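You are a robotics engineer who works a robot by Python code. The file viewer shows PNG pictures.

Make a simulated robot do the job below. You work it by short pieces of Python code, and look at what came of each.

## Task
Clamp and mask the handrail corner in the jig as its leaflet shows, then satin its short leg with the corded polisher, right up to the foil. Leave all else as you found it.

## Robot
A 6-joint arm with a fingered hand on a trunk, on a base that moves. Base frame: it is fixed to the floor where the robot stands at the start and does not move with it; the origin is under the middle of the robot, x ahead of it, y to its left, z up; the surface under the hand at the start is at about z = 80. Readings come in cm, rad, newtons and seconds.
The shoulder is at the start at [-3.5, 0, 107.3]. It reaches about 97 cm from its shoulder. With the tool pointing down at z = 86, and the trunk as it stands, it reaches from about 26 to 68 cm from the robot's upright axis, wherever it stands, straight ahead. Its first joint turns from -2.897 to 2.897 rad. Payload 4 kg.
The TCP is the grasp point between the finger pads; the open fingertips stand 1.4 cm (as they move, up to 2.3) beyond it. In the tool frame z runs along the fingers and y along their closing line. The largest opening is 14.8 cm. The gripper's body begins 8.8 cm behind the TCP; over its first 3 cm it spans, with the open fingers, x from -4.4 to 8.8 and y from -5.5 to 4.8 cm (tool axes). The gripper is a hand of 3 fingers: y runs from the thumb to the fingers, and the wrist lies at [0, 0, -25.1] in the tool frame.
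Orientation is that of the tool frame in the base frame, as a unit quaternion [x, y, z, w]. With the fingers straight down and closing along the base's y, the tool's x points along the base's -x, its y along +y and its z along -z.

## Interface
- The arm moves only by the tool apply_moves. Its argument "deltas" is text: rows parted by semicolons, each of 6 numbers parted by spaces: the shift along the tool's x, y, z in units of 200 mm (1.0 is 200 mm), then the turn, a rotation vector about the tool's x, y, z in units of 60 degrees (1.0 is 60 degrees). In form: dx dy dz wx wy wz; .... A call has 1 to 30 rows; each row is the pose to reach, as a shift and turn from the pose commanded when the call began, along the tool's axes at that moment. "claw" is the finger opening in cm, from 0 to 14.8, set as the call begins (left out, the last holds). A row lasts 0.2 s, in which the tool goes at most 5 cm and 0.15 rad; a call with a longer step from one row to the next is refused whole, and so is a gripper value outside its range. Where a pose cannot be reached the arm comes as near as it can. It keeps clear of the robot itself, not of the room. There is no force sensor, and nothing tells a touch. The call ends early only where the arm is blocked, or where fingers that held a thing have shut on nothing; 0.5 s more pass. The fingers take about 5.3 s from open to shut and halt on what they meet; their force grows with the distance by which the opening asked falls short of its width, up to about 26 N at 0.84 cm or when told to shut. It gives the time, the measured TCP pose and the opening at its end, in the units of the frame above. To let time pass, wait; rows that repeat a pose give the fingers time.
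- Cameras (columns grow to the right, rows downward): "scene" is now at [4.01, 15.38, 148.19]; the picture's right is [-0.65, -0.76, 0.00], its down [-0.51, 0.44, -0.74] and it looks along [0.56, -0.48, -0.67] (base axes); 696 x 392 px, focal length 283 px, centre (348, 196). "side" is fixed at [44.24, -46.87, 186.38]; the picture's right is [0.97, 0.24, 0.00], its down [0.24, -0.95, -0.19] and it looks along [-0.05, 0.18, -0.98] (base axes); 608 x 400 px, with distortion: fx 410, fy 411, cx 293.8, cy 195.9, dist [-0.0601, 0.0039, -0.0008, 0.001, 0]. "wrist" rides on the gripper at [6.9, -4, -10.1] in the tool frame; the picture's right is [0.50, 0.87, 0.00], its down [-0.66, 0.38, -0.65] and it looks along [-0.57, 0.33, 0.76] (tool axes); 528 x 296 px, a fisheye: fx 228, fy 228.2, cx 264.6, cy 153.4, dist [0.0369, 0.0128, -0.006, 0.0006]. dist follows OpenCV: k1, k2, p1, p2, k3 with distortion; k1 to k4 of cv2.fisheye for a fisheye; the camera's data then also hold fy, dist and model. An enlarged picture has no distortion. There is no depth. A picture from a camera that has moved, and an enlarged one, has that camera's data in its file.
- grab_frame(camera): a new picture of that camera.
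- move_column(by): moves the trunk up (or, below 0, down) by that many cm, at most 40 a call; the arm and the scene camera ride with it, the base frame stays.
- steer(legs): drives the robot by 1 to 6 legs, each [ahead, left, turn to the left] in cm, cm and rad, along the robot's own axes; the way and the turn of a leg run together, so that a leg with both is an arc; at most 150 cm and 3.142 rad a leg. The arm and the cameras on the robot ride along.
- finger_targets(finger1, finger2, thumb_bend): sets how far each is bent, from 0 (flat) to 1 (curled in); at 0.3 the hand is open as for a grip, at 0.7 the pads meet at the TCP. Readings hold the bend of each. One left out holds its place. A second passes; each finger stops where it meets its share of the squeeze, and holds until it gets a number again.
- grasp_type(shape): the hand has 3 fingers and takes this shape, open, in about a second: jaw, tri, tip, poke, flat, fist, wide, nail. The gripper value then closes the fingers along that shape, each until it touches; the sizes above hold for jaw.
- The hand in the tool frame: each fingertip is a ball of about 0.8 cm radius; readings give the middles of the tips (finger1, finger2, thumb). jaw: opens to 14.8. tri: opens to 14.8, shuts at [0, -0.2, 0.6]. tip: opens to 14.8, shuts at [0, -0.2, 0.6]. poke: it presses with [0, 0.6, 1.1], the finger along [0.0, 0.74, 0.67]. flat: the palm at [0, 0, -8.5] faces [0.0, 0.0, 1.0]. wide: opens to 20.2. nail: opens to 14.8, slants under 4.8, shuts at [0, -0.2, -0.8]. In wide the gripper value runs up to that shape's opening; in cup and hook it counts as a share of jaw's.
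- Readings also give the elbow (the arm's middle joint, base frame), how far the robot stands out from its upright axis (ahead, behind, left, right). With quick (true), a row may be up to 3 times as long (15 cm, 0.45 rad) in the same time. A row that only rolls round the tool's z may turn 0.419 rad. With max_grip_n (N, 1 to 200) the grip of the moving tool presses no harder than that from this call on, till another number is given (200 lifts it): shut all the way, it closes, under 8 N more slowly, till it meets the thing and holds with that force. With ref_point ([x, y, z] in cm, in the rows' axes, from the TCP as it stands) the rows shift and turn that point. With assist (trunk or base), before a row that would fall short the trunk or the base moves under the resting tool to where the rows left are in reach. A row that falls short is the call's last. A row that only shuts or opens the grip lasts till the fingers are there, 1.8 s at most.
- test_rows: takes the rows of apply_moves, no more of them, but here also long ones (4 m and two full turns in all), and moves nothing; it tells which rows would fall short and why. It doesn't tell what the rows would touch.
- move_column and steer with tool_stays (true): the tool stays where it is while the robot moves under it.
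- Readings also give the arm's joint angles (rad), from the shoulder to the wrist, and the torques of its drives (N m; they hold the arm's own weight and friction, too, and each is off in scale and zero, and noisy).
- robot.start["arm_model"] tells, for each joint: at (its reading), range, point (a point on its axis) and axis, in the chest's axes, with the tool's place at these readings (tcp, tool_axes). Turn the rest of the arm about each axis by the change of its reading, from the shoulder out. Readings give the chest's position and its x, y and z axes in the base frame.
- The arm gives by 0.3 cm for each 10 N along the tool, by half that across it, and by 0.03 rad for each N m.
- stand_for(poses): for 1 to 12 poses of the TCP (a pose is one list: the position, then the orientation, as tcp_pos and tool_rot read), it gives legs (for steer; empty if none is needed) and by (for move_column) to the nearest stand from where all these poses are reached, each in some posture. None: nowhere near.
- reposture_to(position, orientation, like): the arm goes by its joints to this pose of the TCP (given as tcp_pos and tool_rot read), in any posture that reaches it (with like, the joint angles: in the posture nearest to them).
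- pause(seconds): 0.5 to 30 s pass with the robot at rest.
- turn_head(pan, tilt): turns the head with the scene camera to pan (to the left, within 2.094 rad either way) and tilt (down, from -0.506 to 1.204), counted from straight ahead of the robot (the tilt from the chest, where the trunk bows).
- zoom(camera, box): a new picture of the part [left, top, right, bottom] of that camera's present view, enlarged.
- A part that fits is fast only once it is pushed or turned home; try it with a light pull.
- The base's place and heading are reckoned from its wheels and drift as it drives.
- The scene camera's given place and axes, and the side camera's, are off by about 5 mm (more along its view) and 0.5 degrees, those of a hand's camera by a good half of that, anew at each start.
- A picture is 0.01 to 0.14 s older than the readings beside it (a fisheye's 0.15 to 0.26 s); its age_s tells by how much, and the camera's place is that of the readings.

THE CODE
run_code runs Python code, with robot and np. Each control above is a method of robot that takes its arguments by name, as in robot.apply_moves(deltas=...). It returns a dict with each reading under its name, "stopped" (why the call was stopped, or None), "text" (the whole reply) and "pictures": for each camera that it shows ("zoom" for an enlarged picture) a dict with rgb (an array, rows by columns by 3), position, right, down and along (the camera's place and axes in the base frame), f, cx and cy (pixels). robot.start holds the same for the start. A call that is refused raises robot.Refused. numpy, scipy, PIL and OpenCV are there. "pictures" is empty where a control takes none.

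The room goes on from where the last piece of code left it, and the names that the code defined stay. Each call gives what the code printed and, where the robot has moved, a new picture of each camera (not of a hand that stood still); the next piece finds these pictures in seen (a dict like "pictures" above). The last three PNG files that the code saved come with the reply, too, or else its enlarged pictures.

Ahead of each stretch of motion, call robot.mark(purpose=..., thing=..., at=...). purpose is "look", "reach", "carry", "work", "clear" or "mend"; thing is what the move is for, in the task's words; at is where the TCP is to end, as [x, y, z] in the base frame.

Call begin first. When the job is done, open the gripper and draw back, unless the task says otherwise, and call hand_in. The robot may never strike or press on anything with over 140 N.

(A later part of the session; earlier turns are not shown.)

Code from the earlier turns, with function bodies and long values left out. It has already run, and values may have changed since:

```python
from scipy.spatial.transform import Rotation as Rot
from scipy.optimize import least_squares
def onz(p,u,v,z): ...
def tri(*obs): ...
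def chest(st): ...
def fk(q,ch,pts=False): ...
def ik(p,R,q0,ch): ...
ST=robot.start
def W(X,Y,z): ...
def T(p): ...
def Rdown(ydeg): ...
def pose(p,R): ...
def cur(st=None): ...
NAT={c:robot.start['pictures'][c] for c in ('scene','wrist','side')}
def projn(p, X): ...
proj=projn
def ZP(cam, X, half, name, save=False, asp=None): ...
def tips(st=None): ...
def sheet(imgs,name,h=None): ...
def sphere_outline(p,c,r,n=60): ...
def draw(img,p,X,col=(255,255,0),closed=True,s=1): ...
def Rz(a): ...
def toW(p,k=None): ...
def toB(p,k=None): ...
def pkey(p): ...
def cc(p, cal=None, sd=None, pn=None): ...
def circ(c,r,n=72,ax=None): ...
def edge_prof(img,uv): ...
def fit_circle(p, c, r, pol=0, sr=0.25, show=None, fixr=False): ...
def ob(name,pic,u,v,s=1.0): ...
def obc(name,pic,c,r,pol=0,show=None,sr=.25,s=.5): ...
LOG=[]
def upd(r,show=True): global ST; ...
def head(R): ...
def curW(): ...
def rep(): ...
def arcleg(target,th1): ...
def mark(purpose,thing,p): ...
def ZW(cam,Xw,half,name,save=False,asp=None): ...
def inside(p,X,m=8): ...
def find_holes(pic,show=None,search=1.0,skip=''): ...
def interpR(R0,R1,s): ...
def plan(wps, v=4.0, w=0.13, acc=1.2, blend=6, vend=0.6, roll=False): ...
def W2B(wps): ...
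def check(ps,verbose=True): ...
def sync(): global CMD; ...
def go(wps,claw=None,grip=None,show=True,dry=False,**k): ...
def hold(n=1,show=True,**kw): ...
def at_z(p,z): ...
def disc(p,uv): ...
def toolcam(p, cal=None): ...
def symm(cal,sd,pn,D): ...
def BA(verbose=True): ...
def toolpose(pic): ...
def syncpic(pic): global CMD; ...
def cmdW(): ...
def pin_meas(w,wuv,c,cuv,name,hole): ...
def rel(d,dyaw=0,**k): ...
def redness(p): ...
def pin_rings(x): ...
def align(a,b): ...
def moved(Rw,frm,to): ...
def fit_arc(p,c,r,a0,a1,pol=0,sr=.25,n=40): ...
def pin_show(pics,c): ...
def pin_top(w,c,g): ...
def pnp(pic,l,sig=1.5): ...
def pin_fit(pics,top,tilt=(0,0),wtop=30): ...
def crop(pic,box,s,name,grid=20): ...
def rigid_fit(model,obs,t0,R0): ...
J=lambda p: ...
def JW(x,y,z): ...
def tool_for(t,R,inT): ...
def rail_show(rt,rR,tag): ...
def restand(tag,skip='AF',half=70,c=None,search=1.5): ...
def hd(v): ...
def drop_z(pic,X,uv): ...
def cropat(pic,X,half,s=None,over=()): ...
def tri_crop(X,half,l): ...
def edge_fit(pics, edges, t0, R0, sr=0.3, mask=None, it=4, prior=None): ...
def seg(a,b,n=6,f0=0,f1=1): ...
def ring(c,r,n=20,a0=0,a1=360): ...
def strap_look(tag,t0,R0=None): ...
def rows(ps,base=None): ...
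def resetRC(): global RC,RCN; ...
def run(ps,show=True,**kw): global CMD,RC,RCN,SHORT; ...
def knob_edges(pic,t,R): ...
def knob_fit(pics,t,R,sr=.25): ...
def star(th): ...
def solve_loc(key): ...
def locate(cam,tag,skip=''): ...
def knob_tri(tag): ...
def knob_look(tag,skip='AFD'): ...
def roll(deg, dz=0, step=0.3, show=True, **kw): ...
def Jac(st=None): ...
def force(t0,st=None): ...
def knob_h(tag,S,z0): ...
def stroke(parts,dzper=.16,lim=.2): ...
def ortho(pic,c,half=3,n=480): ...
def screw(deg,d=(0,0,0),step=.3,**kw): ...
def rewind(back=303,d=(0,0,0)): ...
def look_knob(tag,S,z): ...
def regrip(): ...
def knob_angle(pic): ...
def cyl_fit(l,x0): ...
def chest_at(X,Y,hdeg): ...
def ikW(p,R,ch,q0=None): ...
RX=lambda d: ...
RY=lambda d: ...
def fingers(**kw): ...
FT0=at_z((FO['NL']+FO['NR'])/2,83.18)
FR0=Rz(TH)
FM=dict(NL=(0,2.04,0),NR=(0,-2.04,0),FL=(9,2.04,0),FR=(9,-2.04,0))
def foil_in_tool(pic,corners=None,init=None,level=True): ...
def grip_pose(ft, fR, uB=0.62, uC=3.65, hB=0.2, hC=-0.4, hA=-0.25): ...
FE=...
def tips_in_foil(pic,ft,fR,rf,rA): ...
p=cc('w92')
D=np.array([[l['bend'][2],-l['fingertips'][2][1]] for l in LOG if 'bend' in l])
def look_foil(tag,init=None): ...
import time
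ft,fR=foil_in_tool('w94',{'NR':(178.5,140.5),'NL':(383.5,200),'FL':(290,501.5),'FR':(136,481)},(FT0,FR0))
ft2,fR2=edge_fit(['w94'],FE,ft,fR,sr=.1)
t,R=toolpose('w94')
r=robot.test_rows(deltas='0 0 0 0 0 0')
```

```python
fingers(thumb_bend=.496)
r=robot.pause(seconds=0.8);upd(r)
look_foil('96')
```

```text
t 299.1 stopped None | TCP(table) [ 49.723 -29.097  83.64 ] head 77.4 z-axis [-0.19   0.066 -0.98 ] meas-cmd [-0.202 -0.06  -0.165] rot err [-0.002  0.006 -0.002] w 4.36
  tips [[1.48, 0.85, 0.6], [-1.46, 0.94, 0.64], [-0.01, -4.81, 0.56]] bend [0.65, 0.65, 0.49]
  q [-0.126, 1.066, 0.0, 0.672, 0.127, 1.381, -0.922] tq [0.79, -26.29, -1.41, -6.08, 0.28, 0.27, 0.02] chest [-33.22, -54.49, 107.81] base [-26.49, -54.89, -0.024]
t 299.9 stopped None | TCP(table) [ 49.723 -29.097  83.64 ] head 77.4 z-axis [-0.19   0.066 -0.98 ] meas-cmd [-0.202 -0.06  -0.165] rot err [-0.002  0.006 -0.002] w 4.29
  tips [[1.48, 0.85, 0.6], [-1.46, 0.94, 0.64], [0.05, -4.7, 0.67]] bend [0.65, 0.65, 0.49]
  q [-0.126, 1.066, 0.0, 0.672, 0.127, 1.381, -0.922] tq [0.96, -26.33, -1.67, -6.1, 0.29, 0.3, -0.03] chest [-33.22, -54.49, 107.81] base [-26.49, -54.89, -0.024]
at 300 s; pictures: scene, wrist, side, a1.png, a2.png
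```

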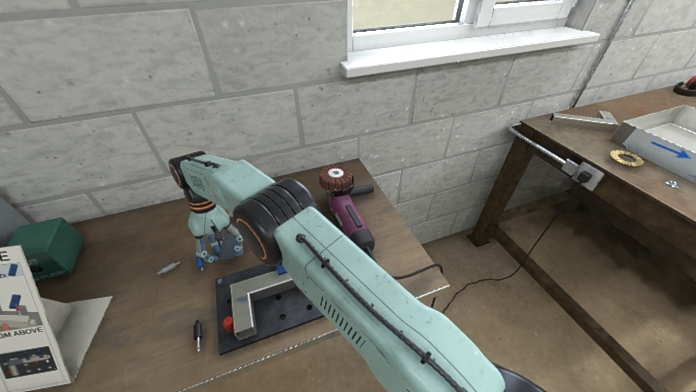

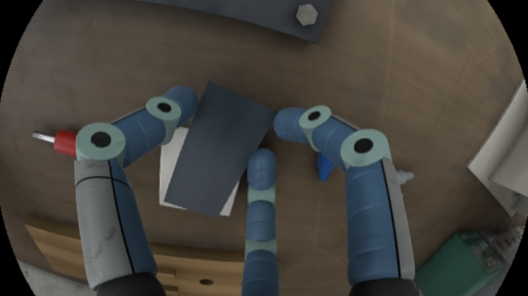

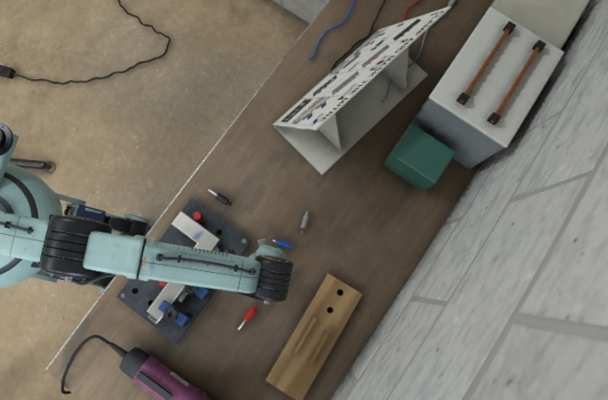

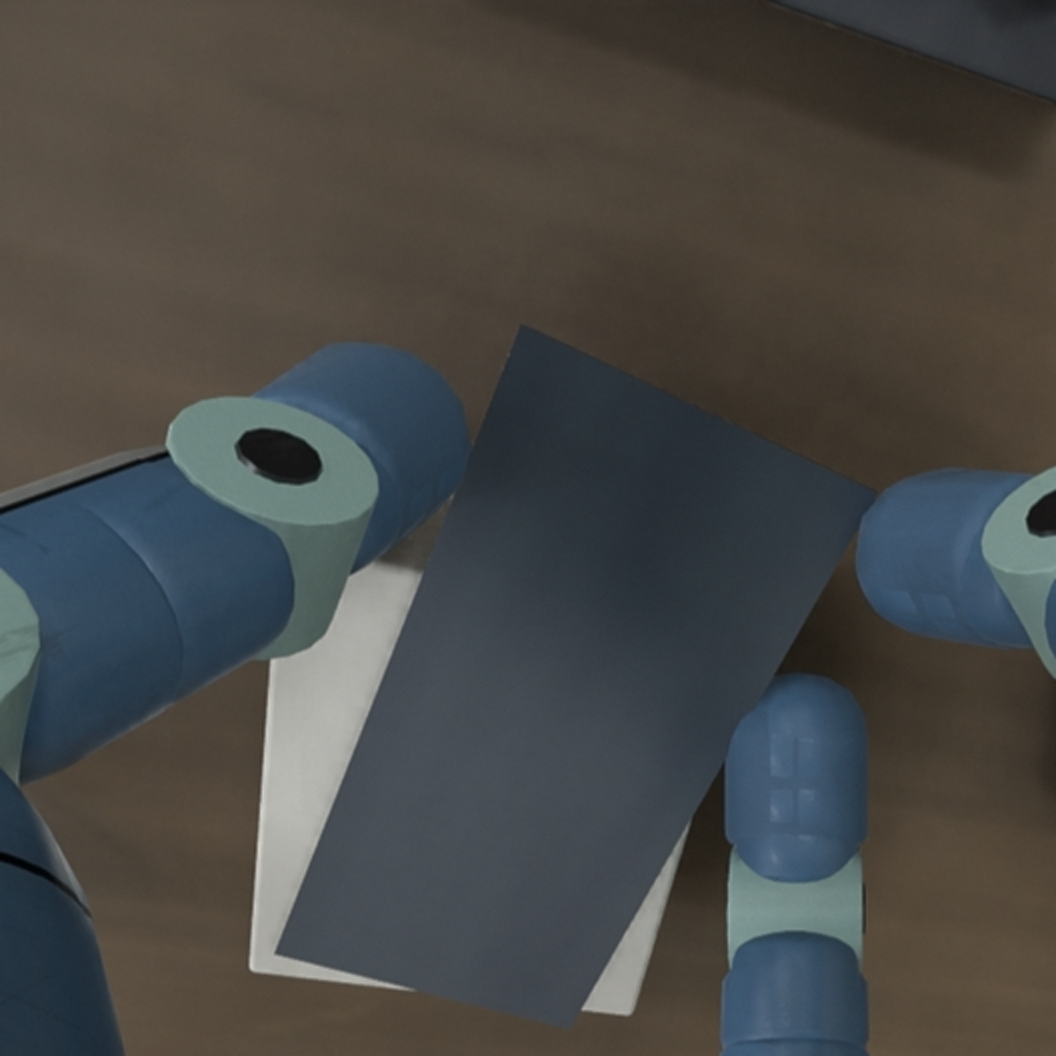

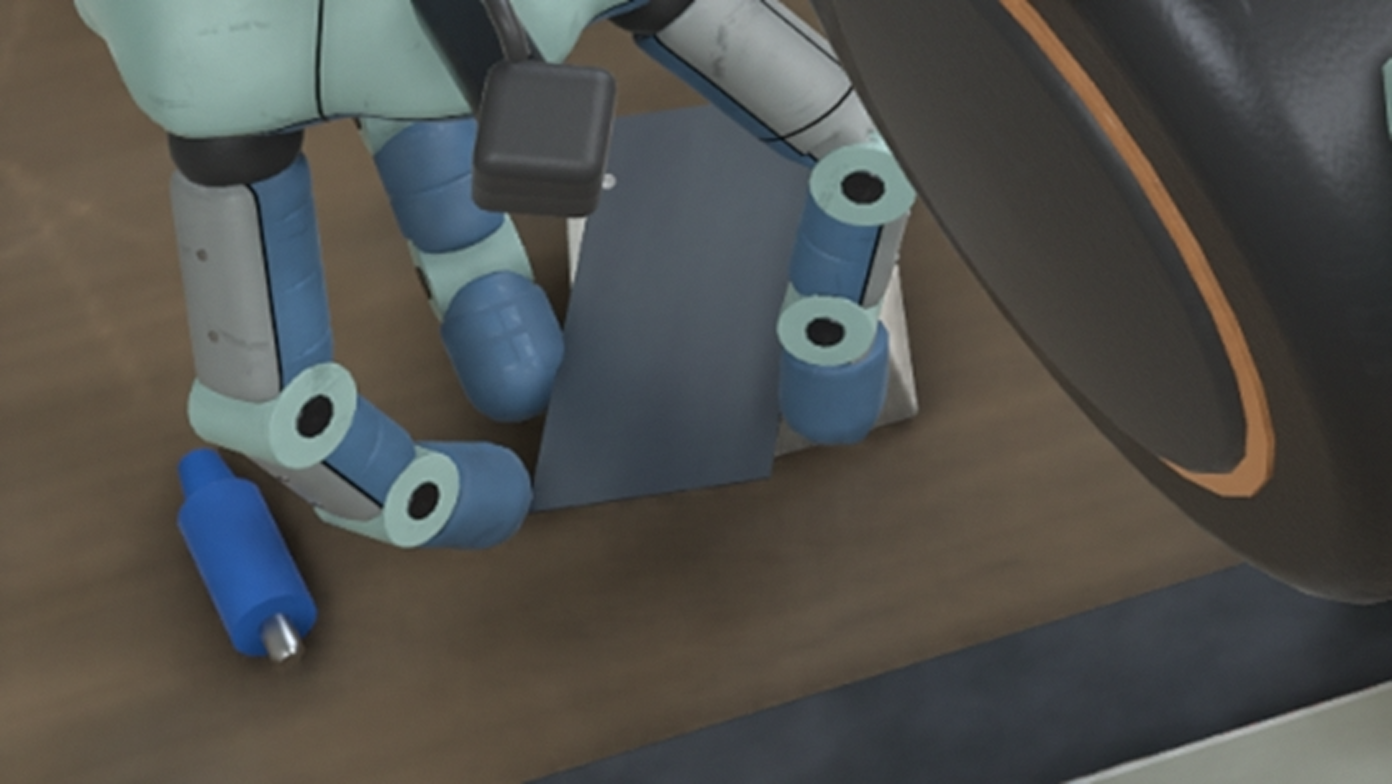

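```python
ft,fR=foil_in_tool('w96',{'NR':(261,162.5),'NL':(438.5,246),'FL':(285.5,514),'FR':(137.5,476.5)},(FT0,FR0),level=False)
tips_in_foil('w96',ft,fR,1.72,4.72)
ft2,fR2=edge_fit(['w96'],FE,ft,fR,sr=.1);tips_in_foil('w96',ft2,fR2,1.72,4.72)
t,R=toolpose('w96');print(T(t));FIN=(R.T@(ft2-t),R.T@fR2)
for k,v in FM.items(): print(k,T(ft2+fR2@v))
a=ZW('wrist',toW(ST['tcp_pos'])+curW()[1]@[0,0.1,.5],40,'w97');b=ZW('wrist',toW(ST['tcp_pos'])+curW()[1]@[0,-4,.5],30,'w98')
sheet([a['rgb'],b['rgb']],'a1',900)
```

```text
res [-0.  -0.2  0.1  0.1 -0.5 -0.1  0.4  0.2 -0.   0. ]
in tool {'NL': [1.85, 0.04, 0.81], 'NR': [1.77, -4.03, 0.67], 'FL': [-6.97, 0.28, -0.94], 'FR': [-7.05, -3.8, -1.08]}
B [0.42 2.84 0.2 ] C [ 3.34  2.78 -0.38] A [ 1.74 -2.76 -0.27] foil [ 47.684 -30.5    83.414] [ 0.981 -0.194 -0.006] [0.008 0.007 1.   ]
median res 0.002
B [0.44 2.85 0.1 ] C [ 3.36  2.79 -0.47] A [ 1.77 -2.76 -0.32] foil [ 47.658 -30.502  83.491] [ 0.981 -0.195 -0.009] [ 0.009 -0.     1.   ]
[ 49.999 -28.985  83.819]
NL [ 48.056 -28.501  83.488]
NR [ 47.26  -32.502  83.494]
FL [ 56.883 -30.258  83.408]
FR [ 56.086 -34.26   83.414]
at 300 s; pictures: fit.png, a1.png
```

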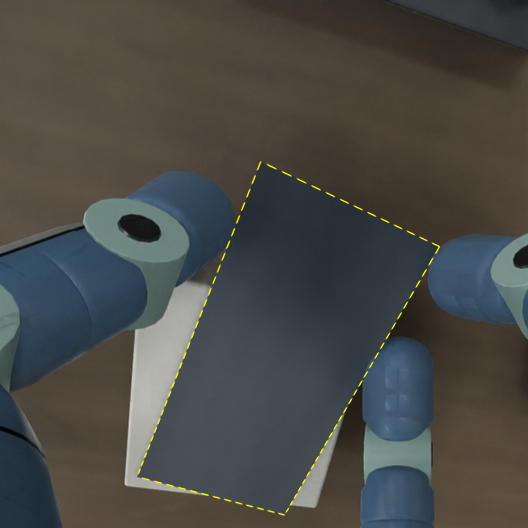

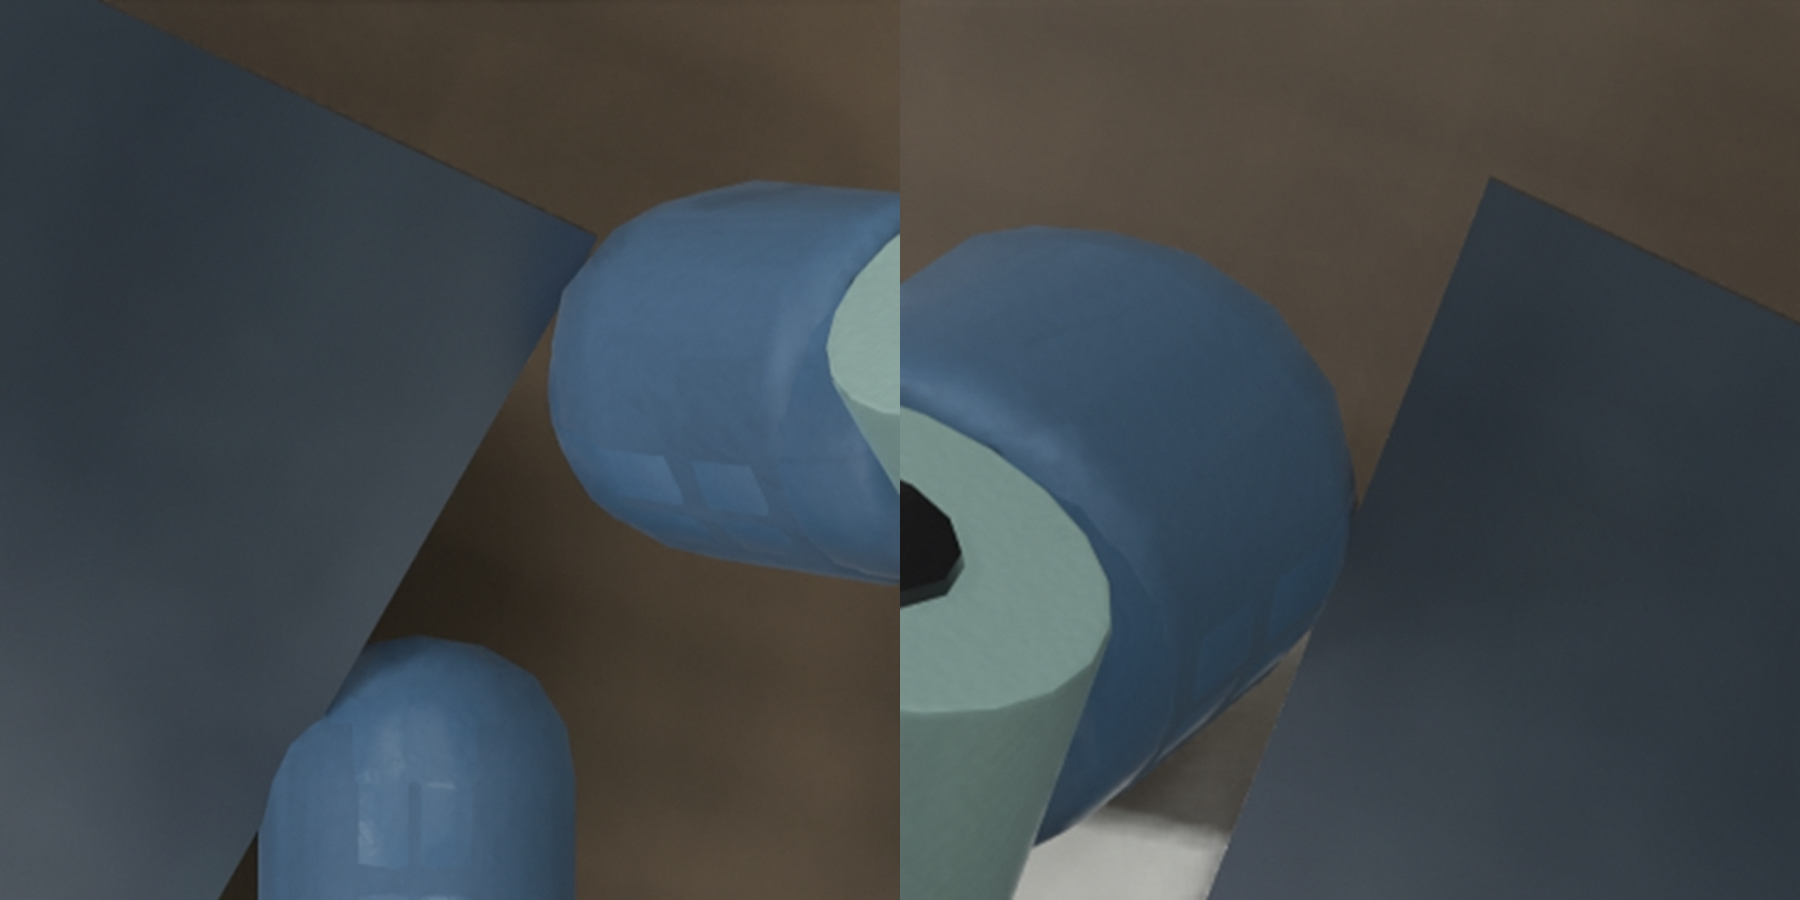

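```python
def track(tag,rA):
    global FIN
    t,R=toolpose('w'+tag);E=[(a,b) for a,b in FE if not (a[1]>2 and b[1]>2 and (a[0]<1 or 2.6<a[0]<4.8))]
    ft,fR=edge_fit(['w'+tag],E,t+R@FIN[0],R@FIN[1],sr=.3,it=5);FIN=(R.T@(ft-t),R.T@fR);tips_in_foil('w'+tag,ft,fR,1.72,rA);return ft,fR
fingers(thumb_bend=.504)
look_foil('99');ft,fR=track('99',4.58)
```

```text
t 301.1 stopped None | TCP(table) [ 49.723 -29.097  83.64 ] head 77.4 z-axis [-0.19   0.066 -0.98 ] meas-cmd [-0.202 -0.06  -0.165] rot err [-0.002  0.006 -0.002] w 4.02
  tips [[1.48, 0.85, 0.6], [-1.43, 0.8, 0.55], [-0.02, -4.42, 0.64]] bend [0.65, 0.65, 0.51]
  q [-0.126, 1.066, 0.0, 0.672, 0.127, 1.381, -0.922] tq [0.74, -26.15, -1.4, -5.85, 0.32, 0.25, -0.11] chest [-33.22, -54.49, 107.81] base [-26.49, -54.89, -0.024]
median res 0.003
B [0.26 2.1  1.73] C [3.05 2.39 0.74] A [ 1.94 -3.14  0.47] foil [ 47.982 -29.965  82.077] [ 0.951 -0.271  0.146] [-0.109  0.147  0.983]
at 301 s; pictures: scene, wrist, side, a1.png, a2.png, fit.png
```

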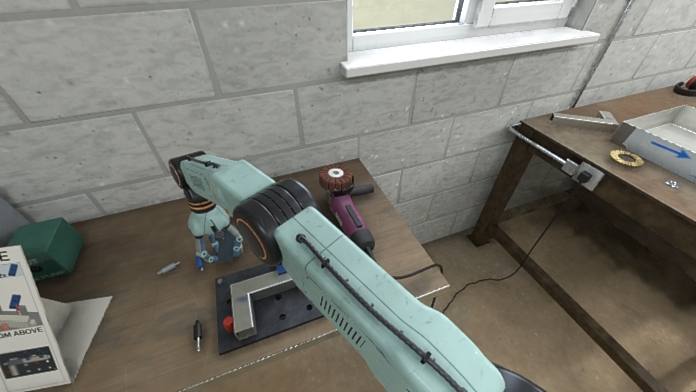

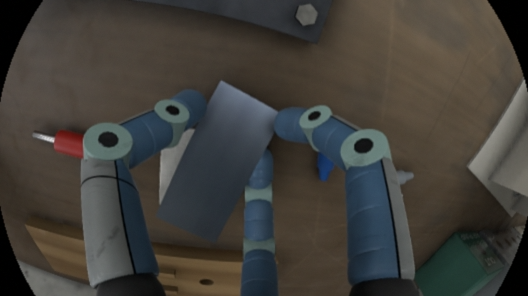

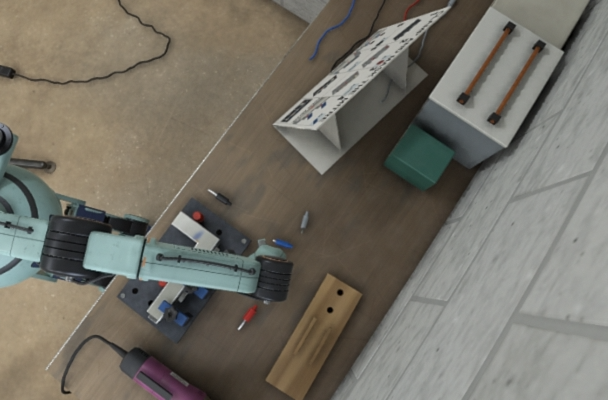

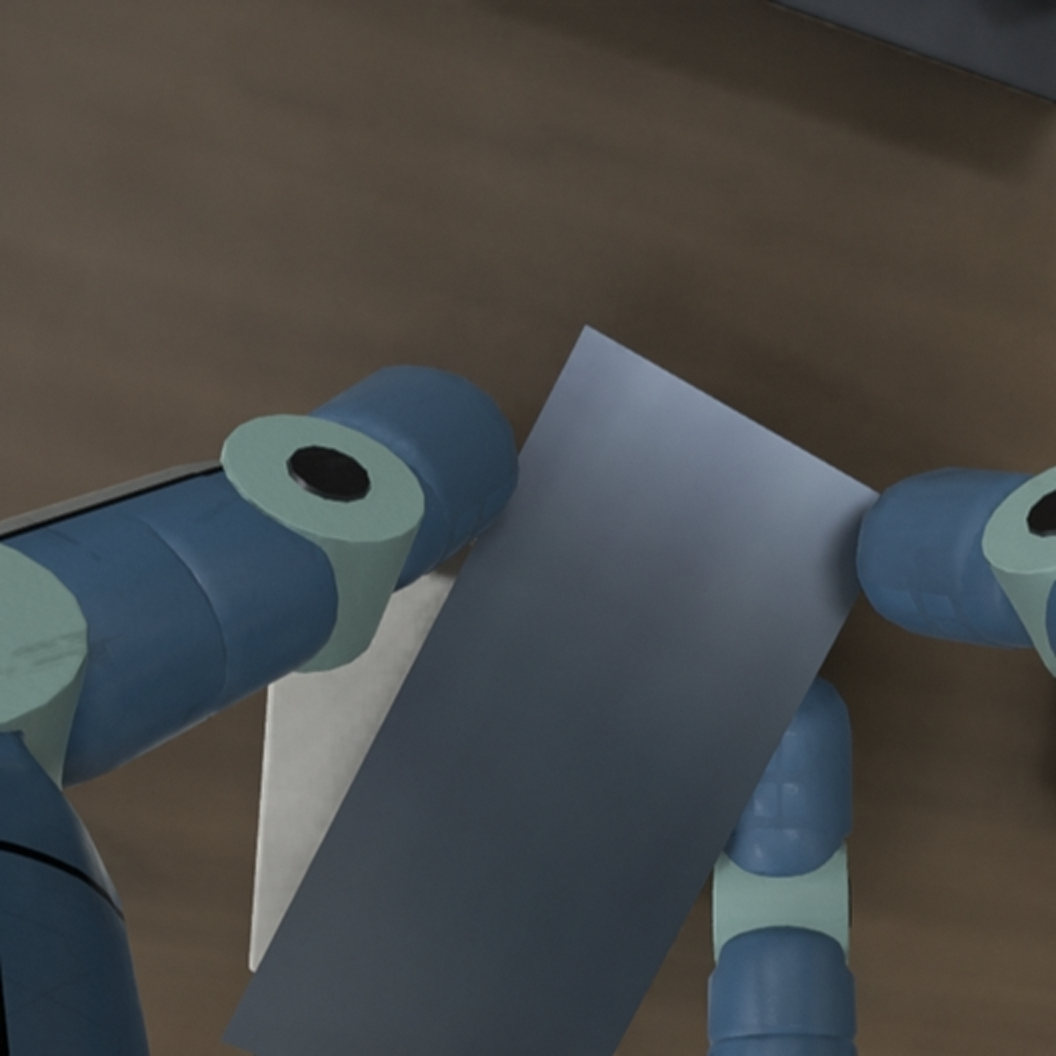

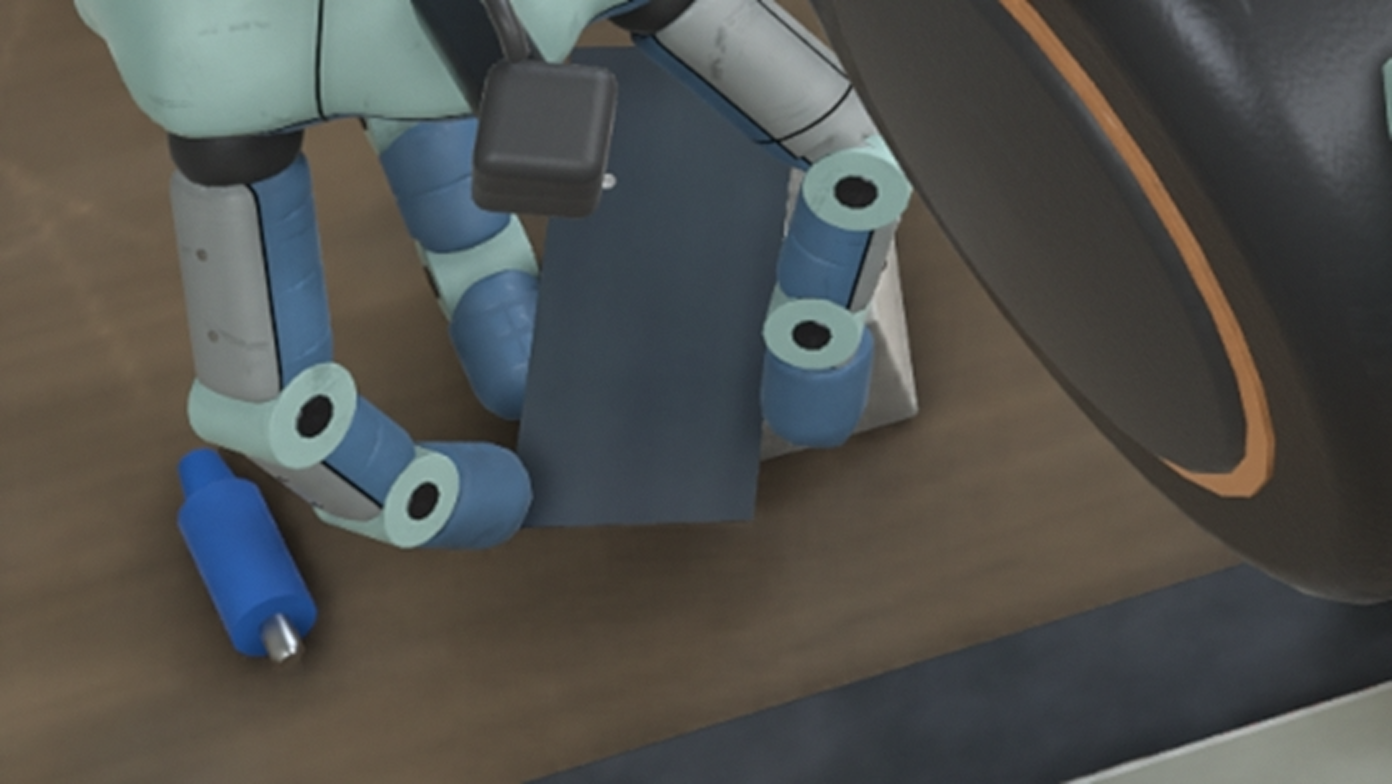

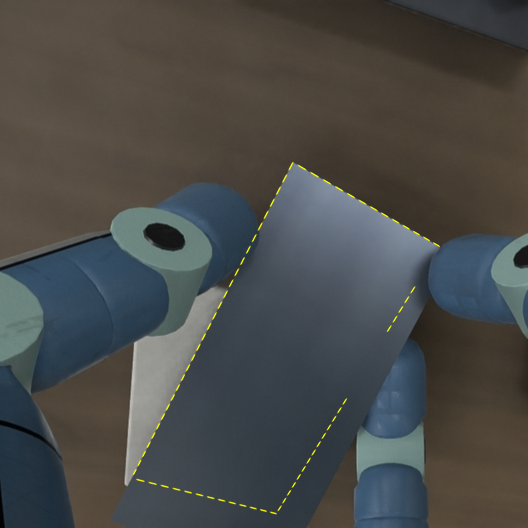

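```python
NAT.clear();a=ZW('wrist',toW(ST['tcp_pos'])+curW()[1]@[-1.5,-2.2,-.5],105,'w100');sheet([a['rgb']],'a1',1056)
ft,fR=foil_in_tool('w99',{'NR':(293,162.5),'NL':(445,249),'FR':(111,520)},(FT0,FR0),level=False)
p=cc('w99')
def ff(x):
    Rr=Rot.from_rotvec(x[3:]).as_matrix()@fR2;t=x[:3];r=[proj(p,t+Rr@FM[k])[0]-uv for k,uv in {'NR':(293,162.5),'FR':(111,520)}.items()]
    for (k1,k2),uv in [(('NR','NL'),(438,245.5)),(('NL','FL'),(428,300)),(('NL','FL'),(307,527))]:
        a_,b_=proj(p,np.array([t+Rr@FM[k1],t+Rr@FM[k2]]));d=(b_-a_)/np.linalg.norm(b_-a_);r.append([d[0]*(uv[1]-a_[1])-d[1]*(uv[0]-a_[0])])
    return np.concatenate(r)
s=least_squares(ff,np.r_[ft2,0,0,0]);print(s.fun.round(1));ft,fR=s.x[:3],Rot.from_rotvec(s.x[3:]).as_matrix()@fR2
tips_in_foil('w99',ft,fR,1.72,4.4)
t,R=toolpose('w99');FIN=(R.T@(ft-t),R.T@fR);ft,fR=track('100',4.4)
for k,v in FM.items(): print(k,T(ft+fR@v))
r=robot.test_rows(deltas='0 0 0 0 0 0');print(r['text'],ST['tcp_pos'])
```

```text
res [-0.  -0.   0.   0.   0.  -0.  -0.3 -0. ]
in tool {'NL': [1.59, 0.42, 1.4], 'NR': [2.2, -3.49, 0.42], 'FL': [-6.76, -0.05, -1.94], 'FR': [-6.15, -3.96, -2.91]}
[-0.   0.1  0.   0.   0.1  0.  -0.1]
B [0.45 2.39 0.46] C [ 2.98  2.34 -1.12] A [ 2.01 -2.85  0.33] foil [ 47.861 -29.943  82.619] [ 0.899 -0.268  0.347] [-0.376 -0.065  0.924]
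median res 0.003
B [0.45 2.39 0.46] C [ 2.98  2.35 -1.12] A [ 2.01 -2.85  0.26] foil [ 47.851 -29.947  82.649] [ 0.9   -0.268  0.344] [-0.37  -0.053  0.927]
NL [ 48.321 -27.985  82.949]
NR [ 47.38  -31.91   82.349]
FL [ 56.42  -30.4    86.044]
FR [ 55.479 -34.325  85.444]
every row is in reach
fingertips at the last pose, as now bent (base frame): [[35.3, -42.7, 83.5], [37.7, -44.4, 82.9], [33.6, -47.9, 83.1]] [36.03, -44.36, 83.64]
at 301 s; pictures: scene, wrist, side, a1.png, fit.png
```

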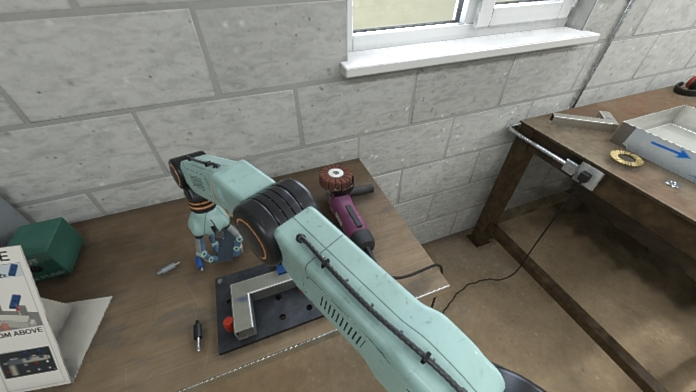

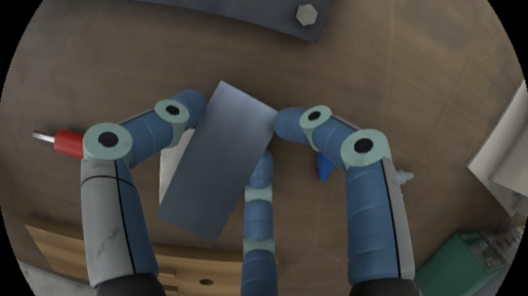

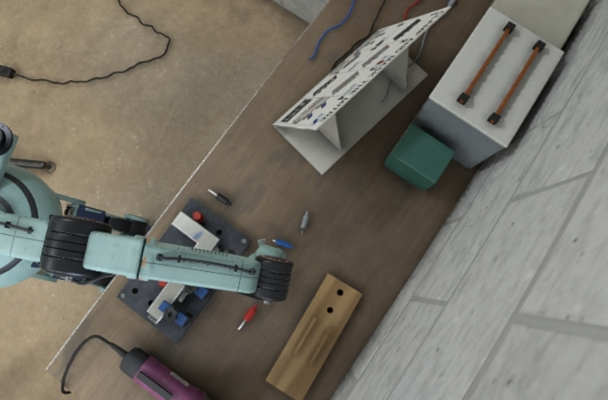

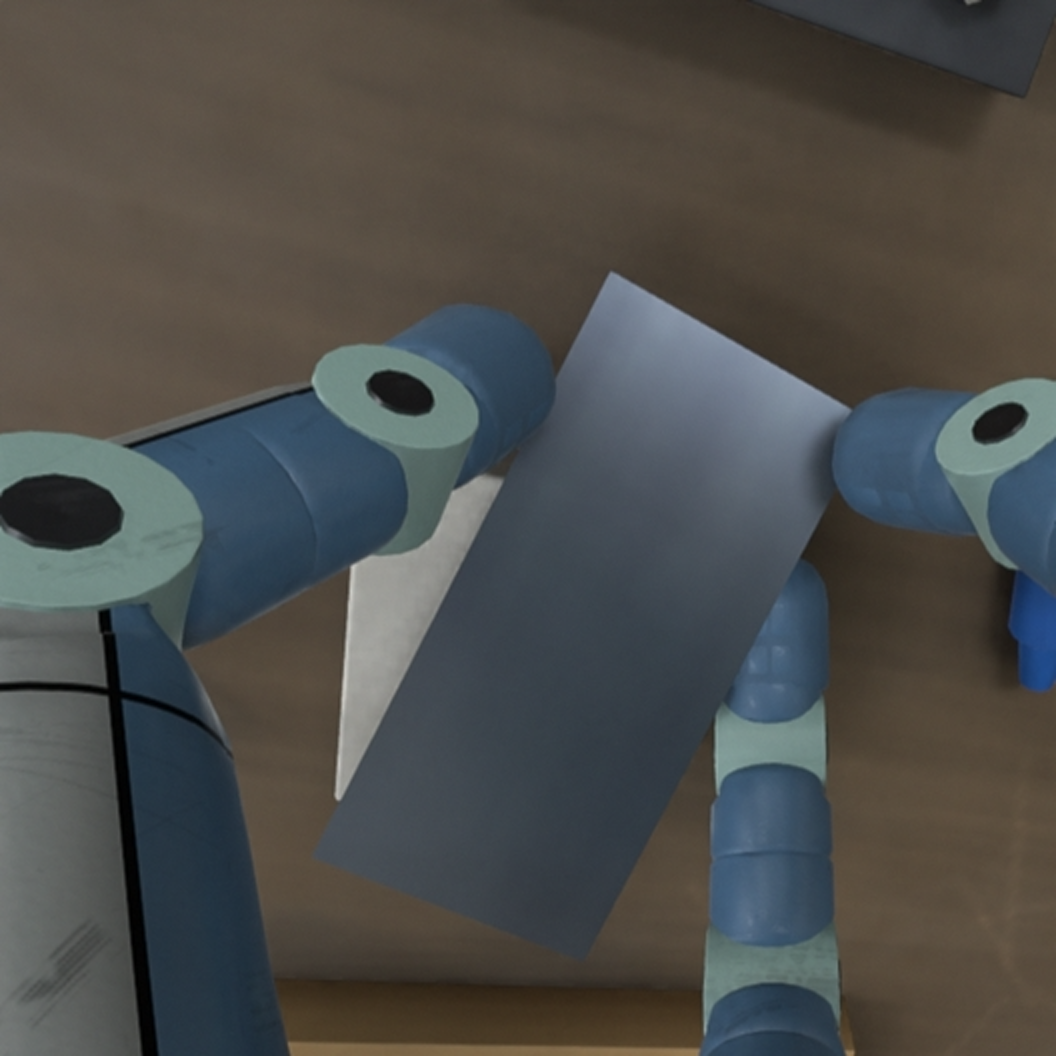

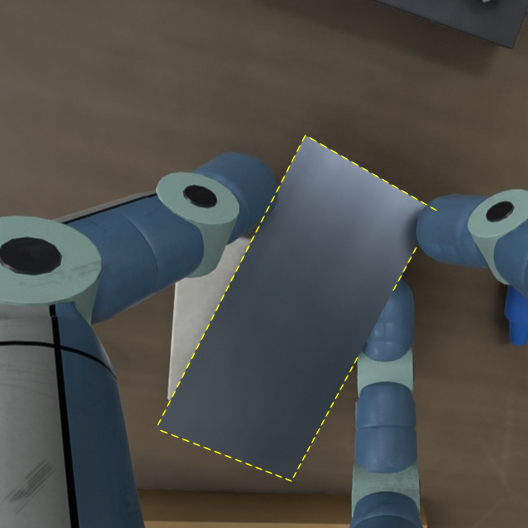

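```python
fingers(thumb_bend=.482)
def look_foil(tag):
    c0=toW(ST['tcp_pos']);R=curW()[1]
    a=ZW('wrist',c0+R@[-1.2,-2.2,-.2],105,'w'+tag);c=ZW('scene',c0+R@[-1,-2.4,0],45,'c'+tag)
    sheet([a['rgb']],'a1',1056);sheet([c['rgb']],'a2',784)
look_foil('101')
```

```text
t 301.9 stopped None | TCP(table) [ 49.723 -29.097  83.64 ] head 77.4 z-axis [-0.19   0.066 -0.98 ] meas-cmd [-0.202 -0.06  -0.165] rot err [-0.002  0.006 -0.002] w 4.45
  tips [[1.48, 0.85, 0.6], [-1.43, 0.8, 0.55], [0.06, -4.8, 0.53]] bend [0.65, 0.65, 0.48]
  q [-0.126, 1.066, 0.0, 0.672, 0.127, 1.381, -0.922] tq [0.97, -26.26, -1.51, -5.9, 0.3, 0.22, -0.03] chest [-33.22, -54.49, 107.81] base [-26.49, -54.89, -0.024]
at 302 s; pictures: scene, wrist, side, a1.png, a2.png
```

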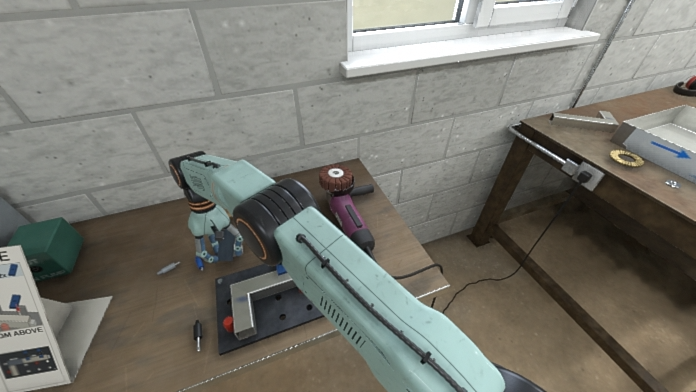

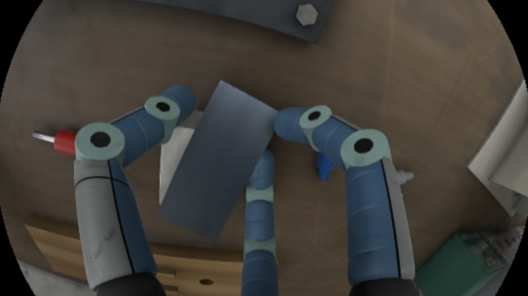

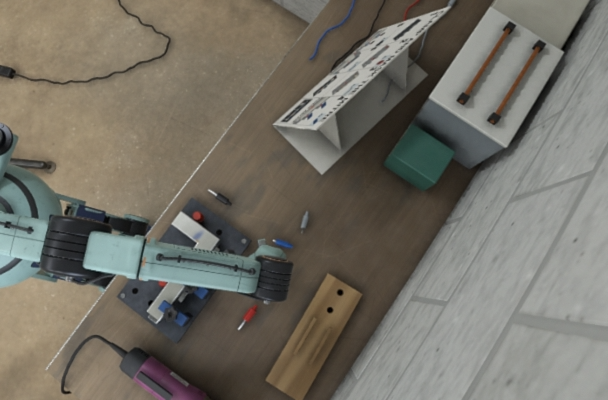

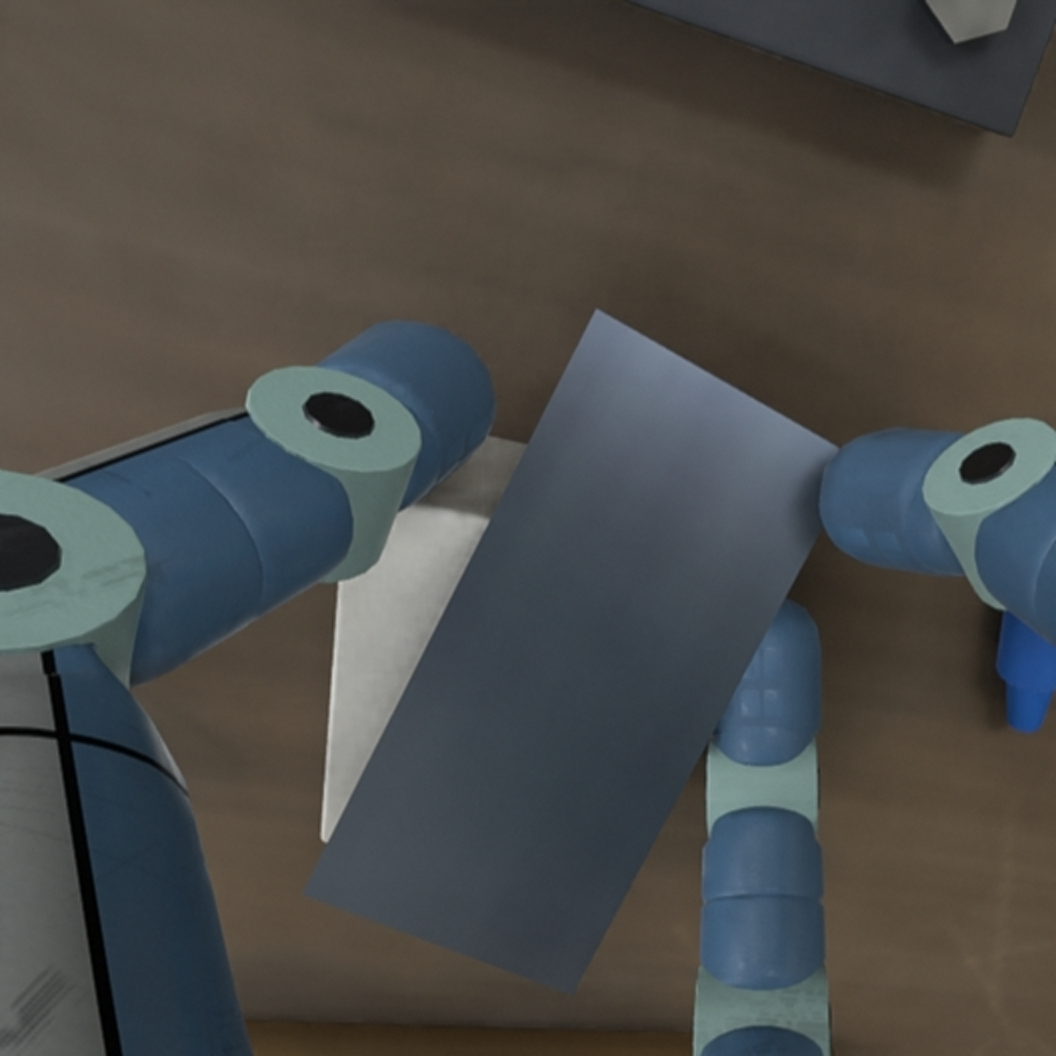

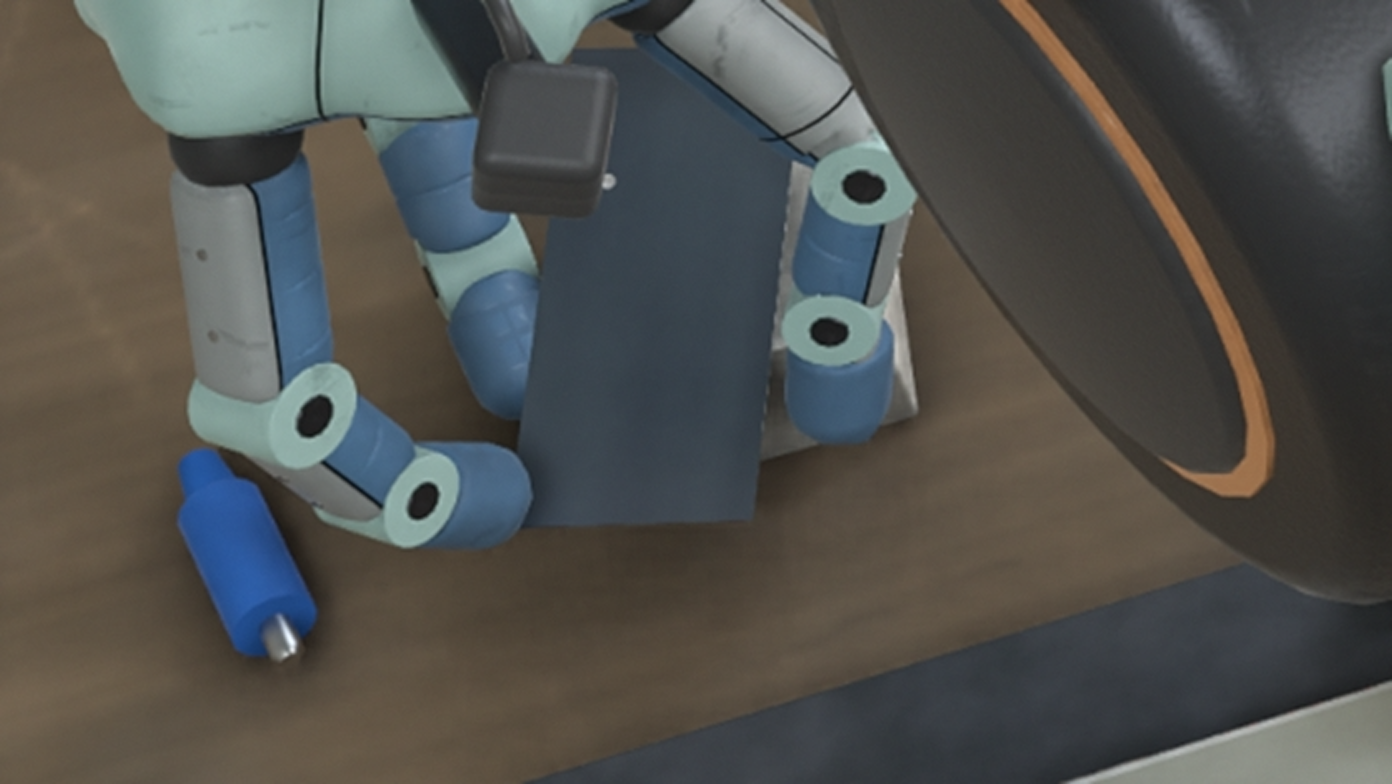

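```python
ft,fR=track('101',4.85)
t,R=toolpose('w101')
def rolled(t,R,deg,sh=(0,0,0)):
    P=t+R@(FIN[0]+FIN[1]@[2.2,2.04,-.03]);Q=Rot.from_rotvec(R@FIN[1][:,0]*np.radians(deg)).as_matrix();return P+Q@(t-P)+W(*sh),Q@R
p=cc('w101');print('block front',[T(onz(p,*uv,83.38)).round(2) for uv in [(205,254),(245,260),(162,420)]])
for deg in (12,15):
    t2,R2=rolled(t,R,deg);print(deg,T(t2),head(R2),T(R2[:,2]))
    for rA in (4.85,4.4,4.2,4.0):
        A=t2+R2@[0,-rA,.6];sl=np.radians(13+(4.8-rA)*8.4);ax=R2@[0,-np.sin(sl),-np.cos(sl)];a=fR.T@(A-ft);d=fR.T@ax
        e=np.array([-2.04-a[1],-a[2]]);dd=d[1:]/np.linalg.norm(d[1:]);s=max(e@dd,0)
        print('  ',rA,T(A).round(2),'at block top',T(A+ax*(83.4-A[2])/ax[2]).round(2),'in foil',a.round(2),'slant %.0f'%np.degrees(np.arctan2(-d[1],d[2])),'dist %.2f'%np.linalg.norm(e-s*dd))
    print('   C',T(t2+R2@[-1.45,.8,.6]),'now',T(t+R@[-1.45,.8,.6]))
    go([rolled(*cmdW(),deg)],dry=True,v=.5,w=.04)
```

```text
median res 0.003
B [0.46 2.39 0.45] C [ 3.02  2.37 -1.07] A [ 2.03 -3.29  0.25] foil [ 47.814 -29.957  82.701] [ 0.909 -0.264  0.321] [-0.344 -0.044  0.938]
block front [array([ 50.27, -33.77,  83.38]), array([ 50.2 , -32.75,  83.38]), array([ 56.45, -34.51,  83.38])]
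12 [ 50.021 -29.028  83.72 ] 81.3222904157425 [-0.148  0.239 -0.96 ]
   4.85 [ 49.22 -33.56  82.09] at block top [ 49.38 -34.22  83.4 ] in foil [ 2.03 -3.23 -0.9 ] slant 19 dist 1.42
   4.4 [ 49.28 -33.13  82.19] at block top [ 49.43 -33.84  83.4 ] in foil [ 2.01 -2.78 -0.85] slant 24 dist 1.02
   4.2 [ 49.31 -32.94  82.23] at block top [ 49.45 -33.67  83.4 ] in foil [ 2.   -2.58 -0.83] slant 26 dist 0.85
   4.0 [ 49.34 -32.74  82.27] at block top [ 49.47 -33.49  83.4 ] in foil [ 1.99 -2.38 -0.81] slant 27 dist 0.68
   C [ 51.468 -28.27   83.06 ] now [ 51.446 -28.471  82.958]
rows 6 max err 0.00 qmin [-0.117  0.949  0.     0.714  0.146  1.146 -1.152] qmax [-0.074  1.045  0.     0.929  0.291  1.337 -0.949] qend [-0.074  0.949  0.     0.929  0.291  1.146 -1.152]
15 [ 50.028 -29.035  83.694] 82.38591795009322 [-0.139  0.282 -0.949]
   4.85 [ 49.32 -33.5   81.84] at block top [ 49.52 -34.37  83.4 ] in foil [ 2.03 -3.17 -1.17] slant 22 dist 1.49
   4.4 [ 49.38 -33.07  81.96] at block top [ 49.55 -34.    83.4 ] in foil [ 2.01 -2.73 -1.1 ] slant 27 dist 1.11
   4.2 [ 49.41 -32.88  82.01] at block top [ 49.57 -33.84  83.4 ] in foil [ 2.   -2.53 -1.07] slant 29 dist 0.94
   4.0 [ 49.43 -32.69  82.06] at block top [ 49.58 -33.67  83.4 ] in foil [ 1.99 -2.34 -1.04] slant 30 dist 0.78
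   C [ 51.471 -28.223  83.092] now [ 51.446 -28.471  82.958]
rows 7 max err 0.00 qmin [-0.117  0.93   0.     0.717  0.147  1.103 -1.222] qmax [-0.06   1.043  0.     0.977  0.342  1.333 -0.951] qend [-0.06   0.93   0.     0.977  0.342  1.103 -1.222]
at 302 s; pictures: fit.png
```

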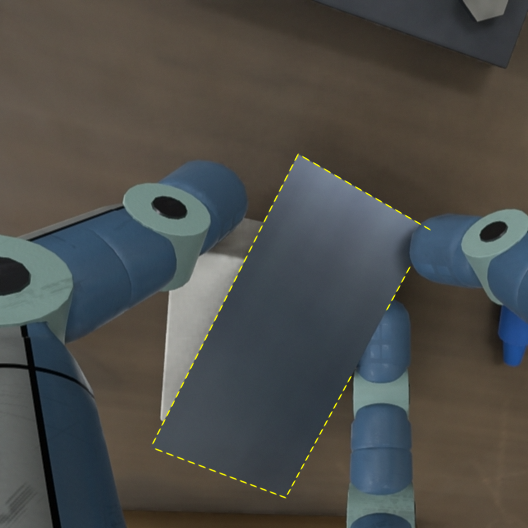

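```python
tg=rolled(*cmdW(),14,tuple(-.4*T(fR[:,0])))
go([tg],v=.4,w=.04,vend=.15,acc=.15,grip=1.5)
look_foil('102')
# expected pose in the hand
Q=Rot.from_rotvec(FIN[1][:,0]*np.radians(-14)).as_matrix();P=FIN[0]+FIN[1]@[2.2,2.04,0];FIN=(P+Q@(FIN[0]-P),Q@FIN[1])
ft,fR=track('102',4.85)
```

```text
rows 9 max err 0.00 qmin [-0.122  0.927  0.     0.682  0.131  1.103 -1.199] qmax [-0.068  1.06   0.     0.984  0.327  1.364 -0.928] qend [-0.068  0.927  0.     0.984  0.327  1.103 -1.199]
t 304.1 stopped None | TCP(table) [ 49.471 -29.054  83.65 ] head 82.3 z-axis [-0.139  0.265 -0.954] meas-cmd [-0.118 -0.073  0.09 ] rot err [ 0.001  0.004 -0.004] w 4.45
  tips [[1.48, 0.85, 0.6], [-1.43, 0.8, 0.55], [0.06, -4.8, 0.53]] bend [0.65, 0.65, 0.48]
  q [-0.07, 0.923, 0.0, 0.993, 0.326, 1.101, -1.204] tq [0.4, -24.81, -1.38, -5.8, 0.31, 0.24, 0.02] chest [-33.23, -54.5, 107.81] base [-26.49, -54.89, -0.024]
median res 0.003
B [0.43 2.52 0.5 ] C [ 3.01  2.7  -0.98] A [ 1.79 -3.07 -0.82] foil [ 47.62  -30.086  82.528] [ 0.918 -0.221  0.331] [-0.356 -0.084  0.931]
at 304 s; pictures: scene, wrist, side, a1.png, a2.png, fit.png
```

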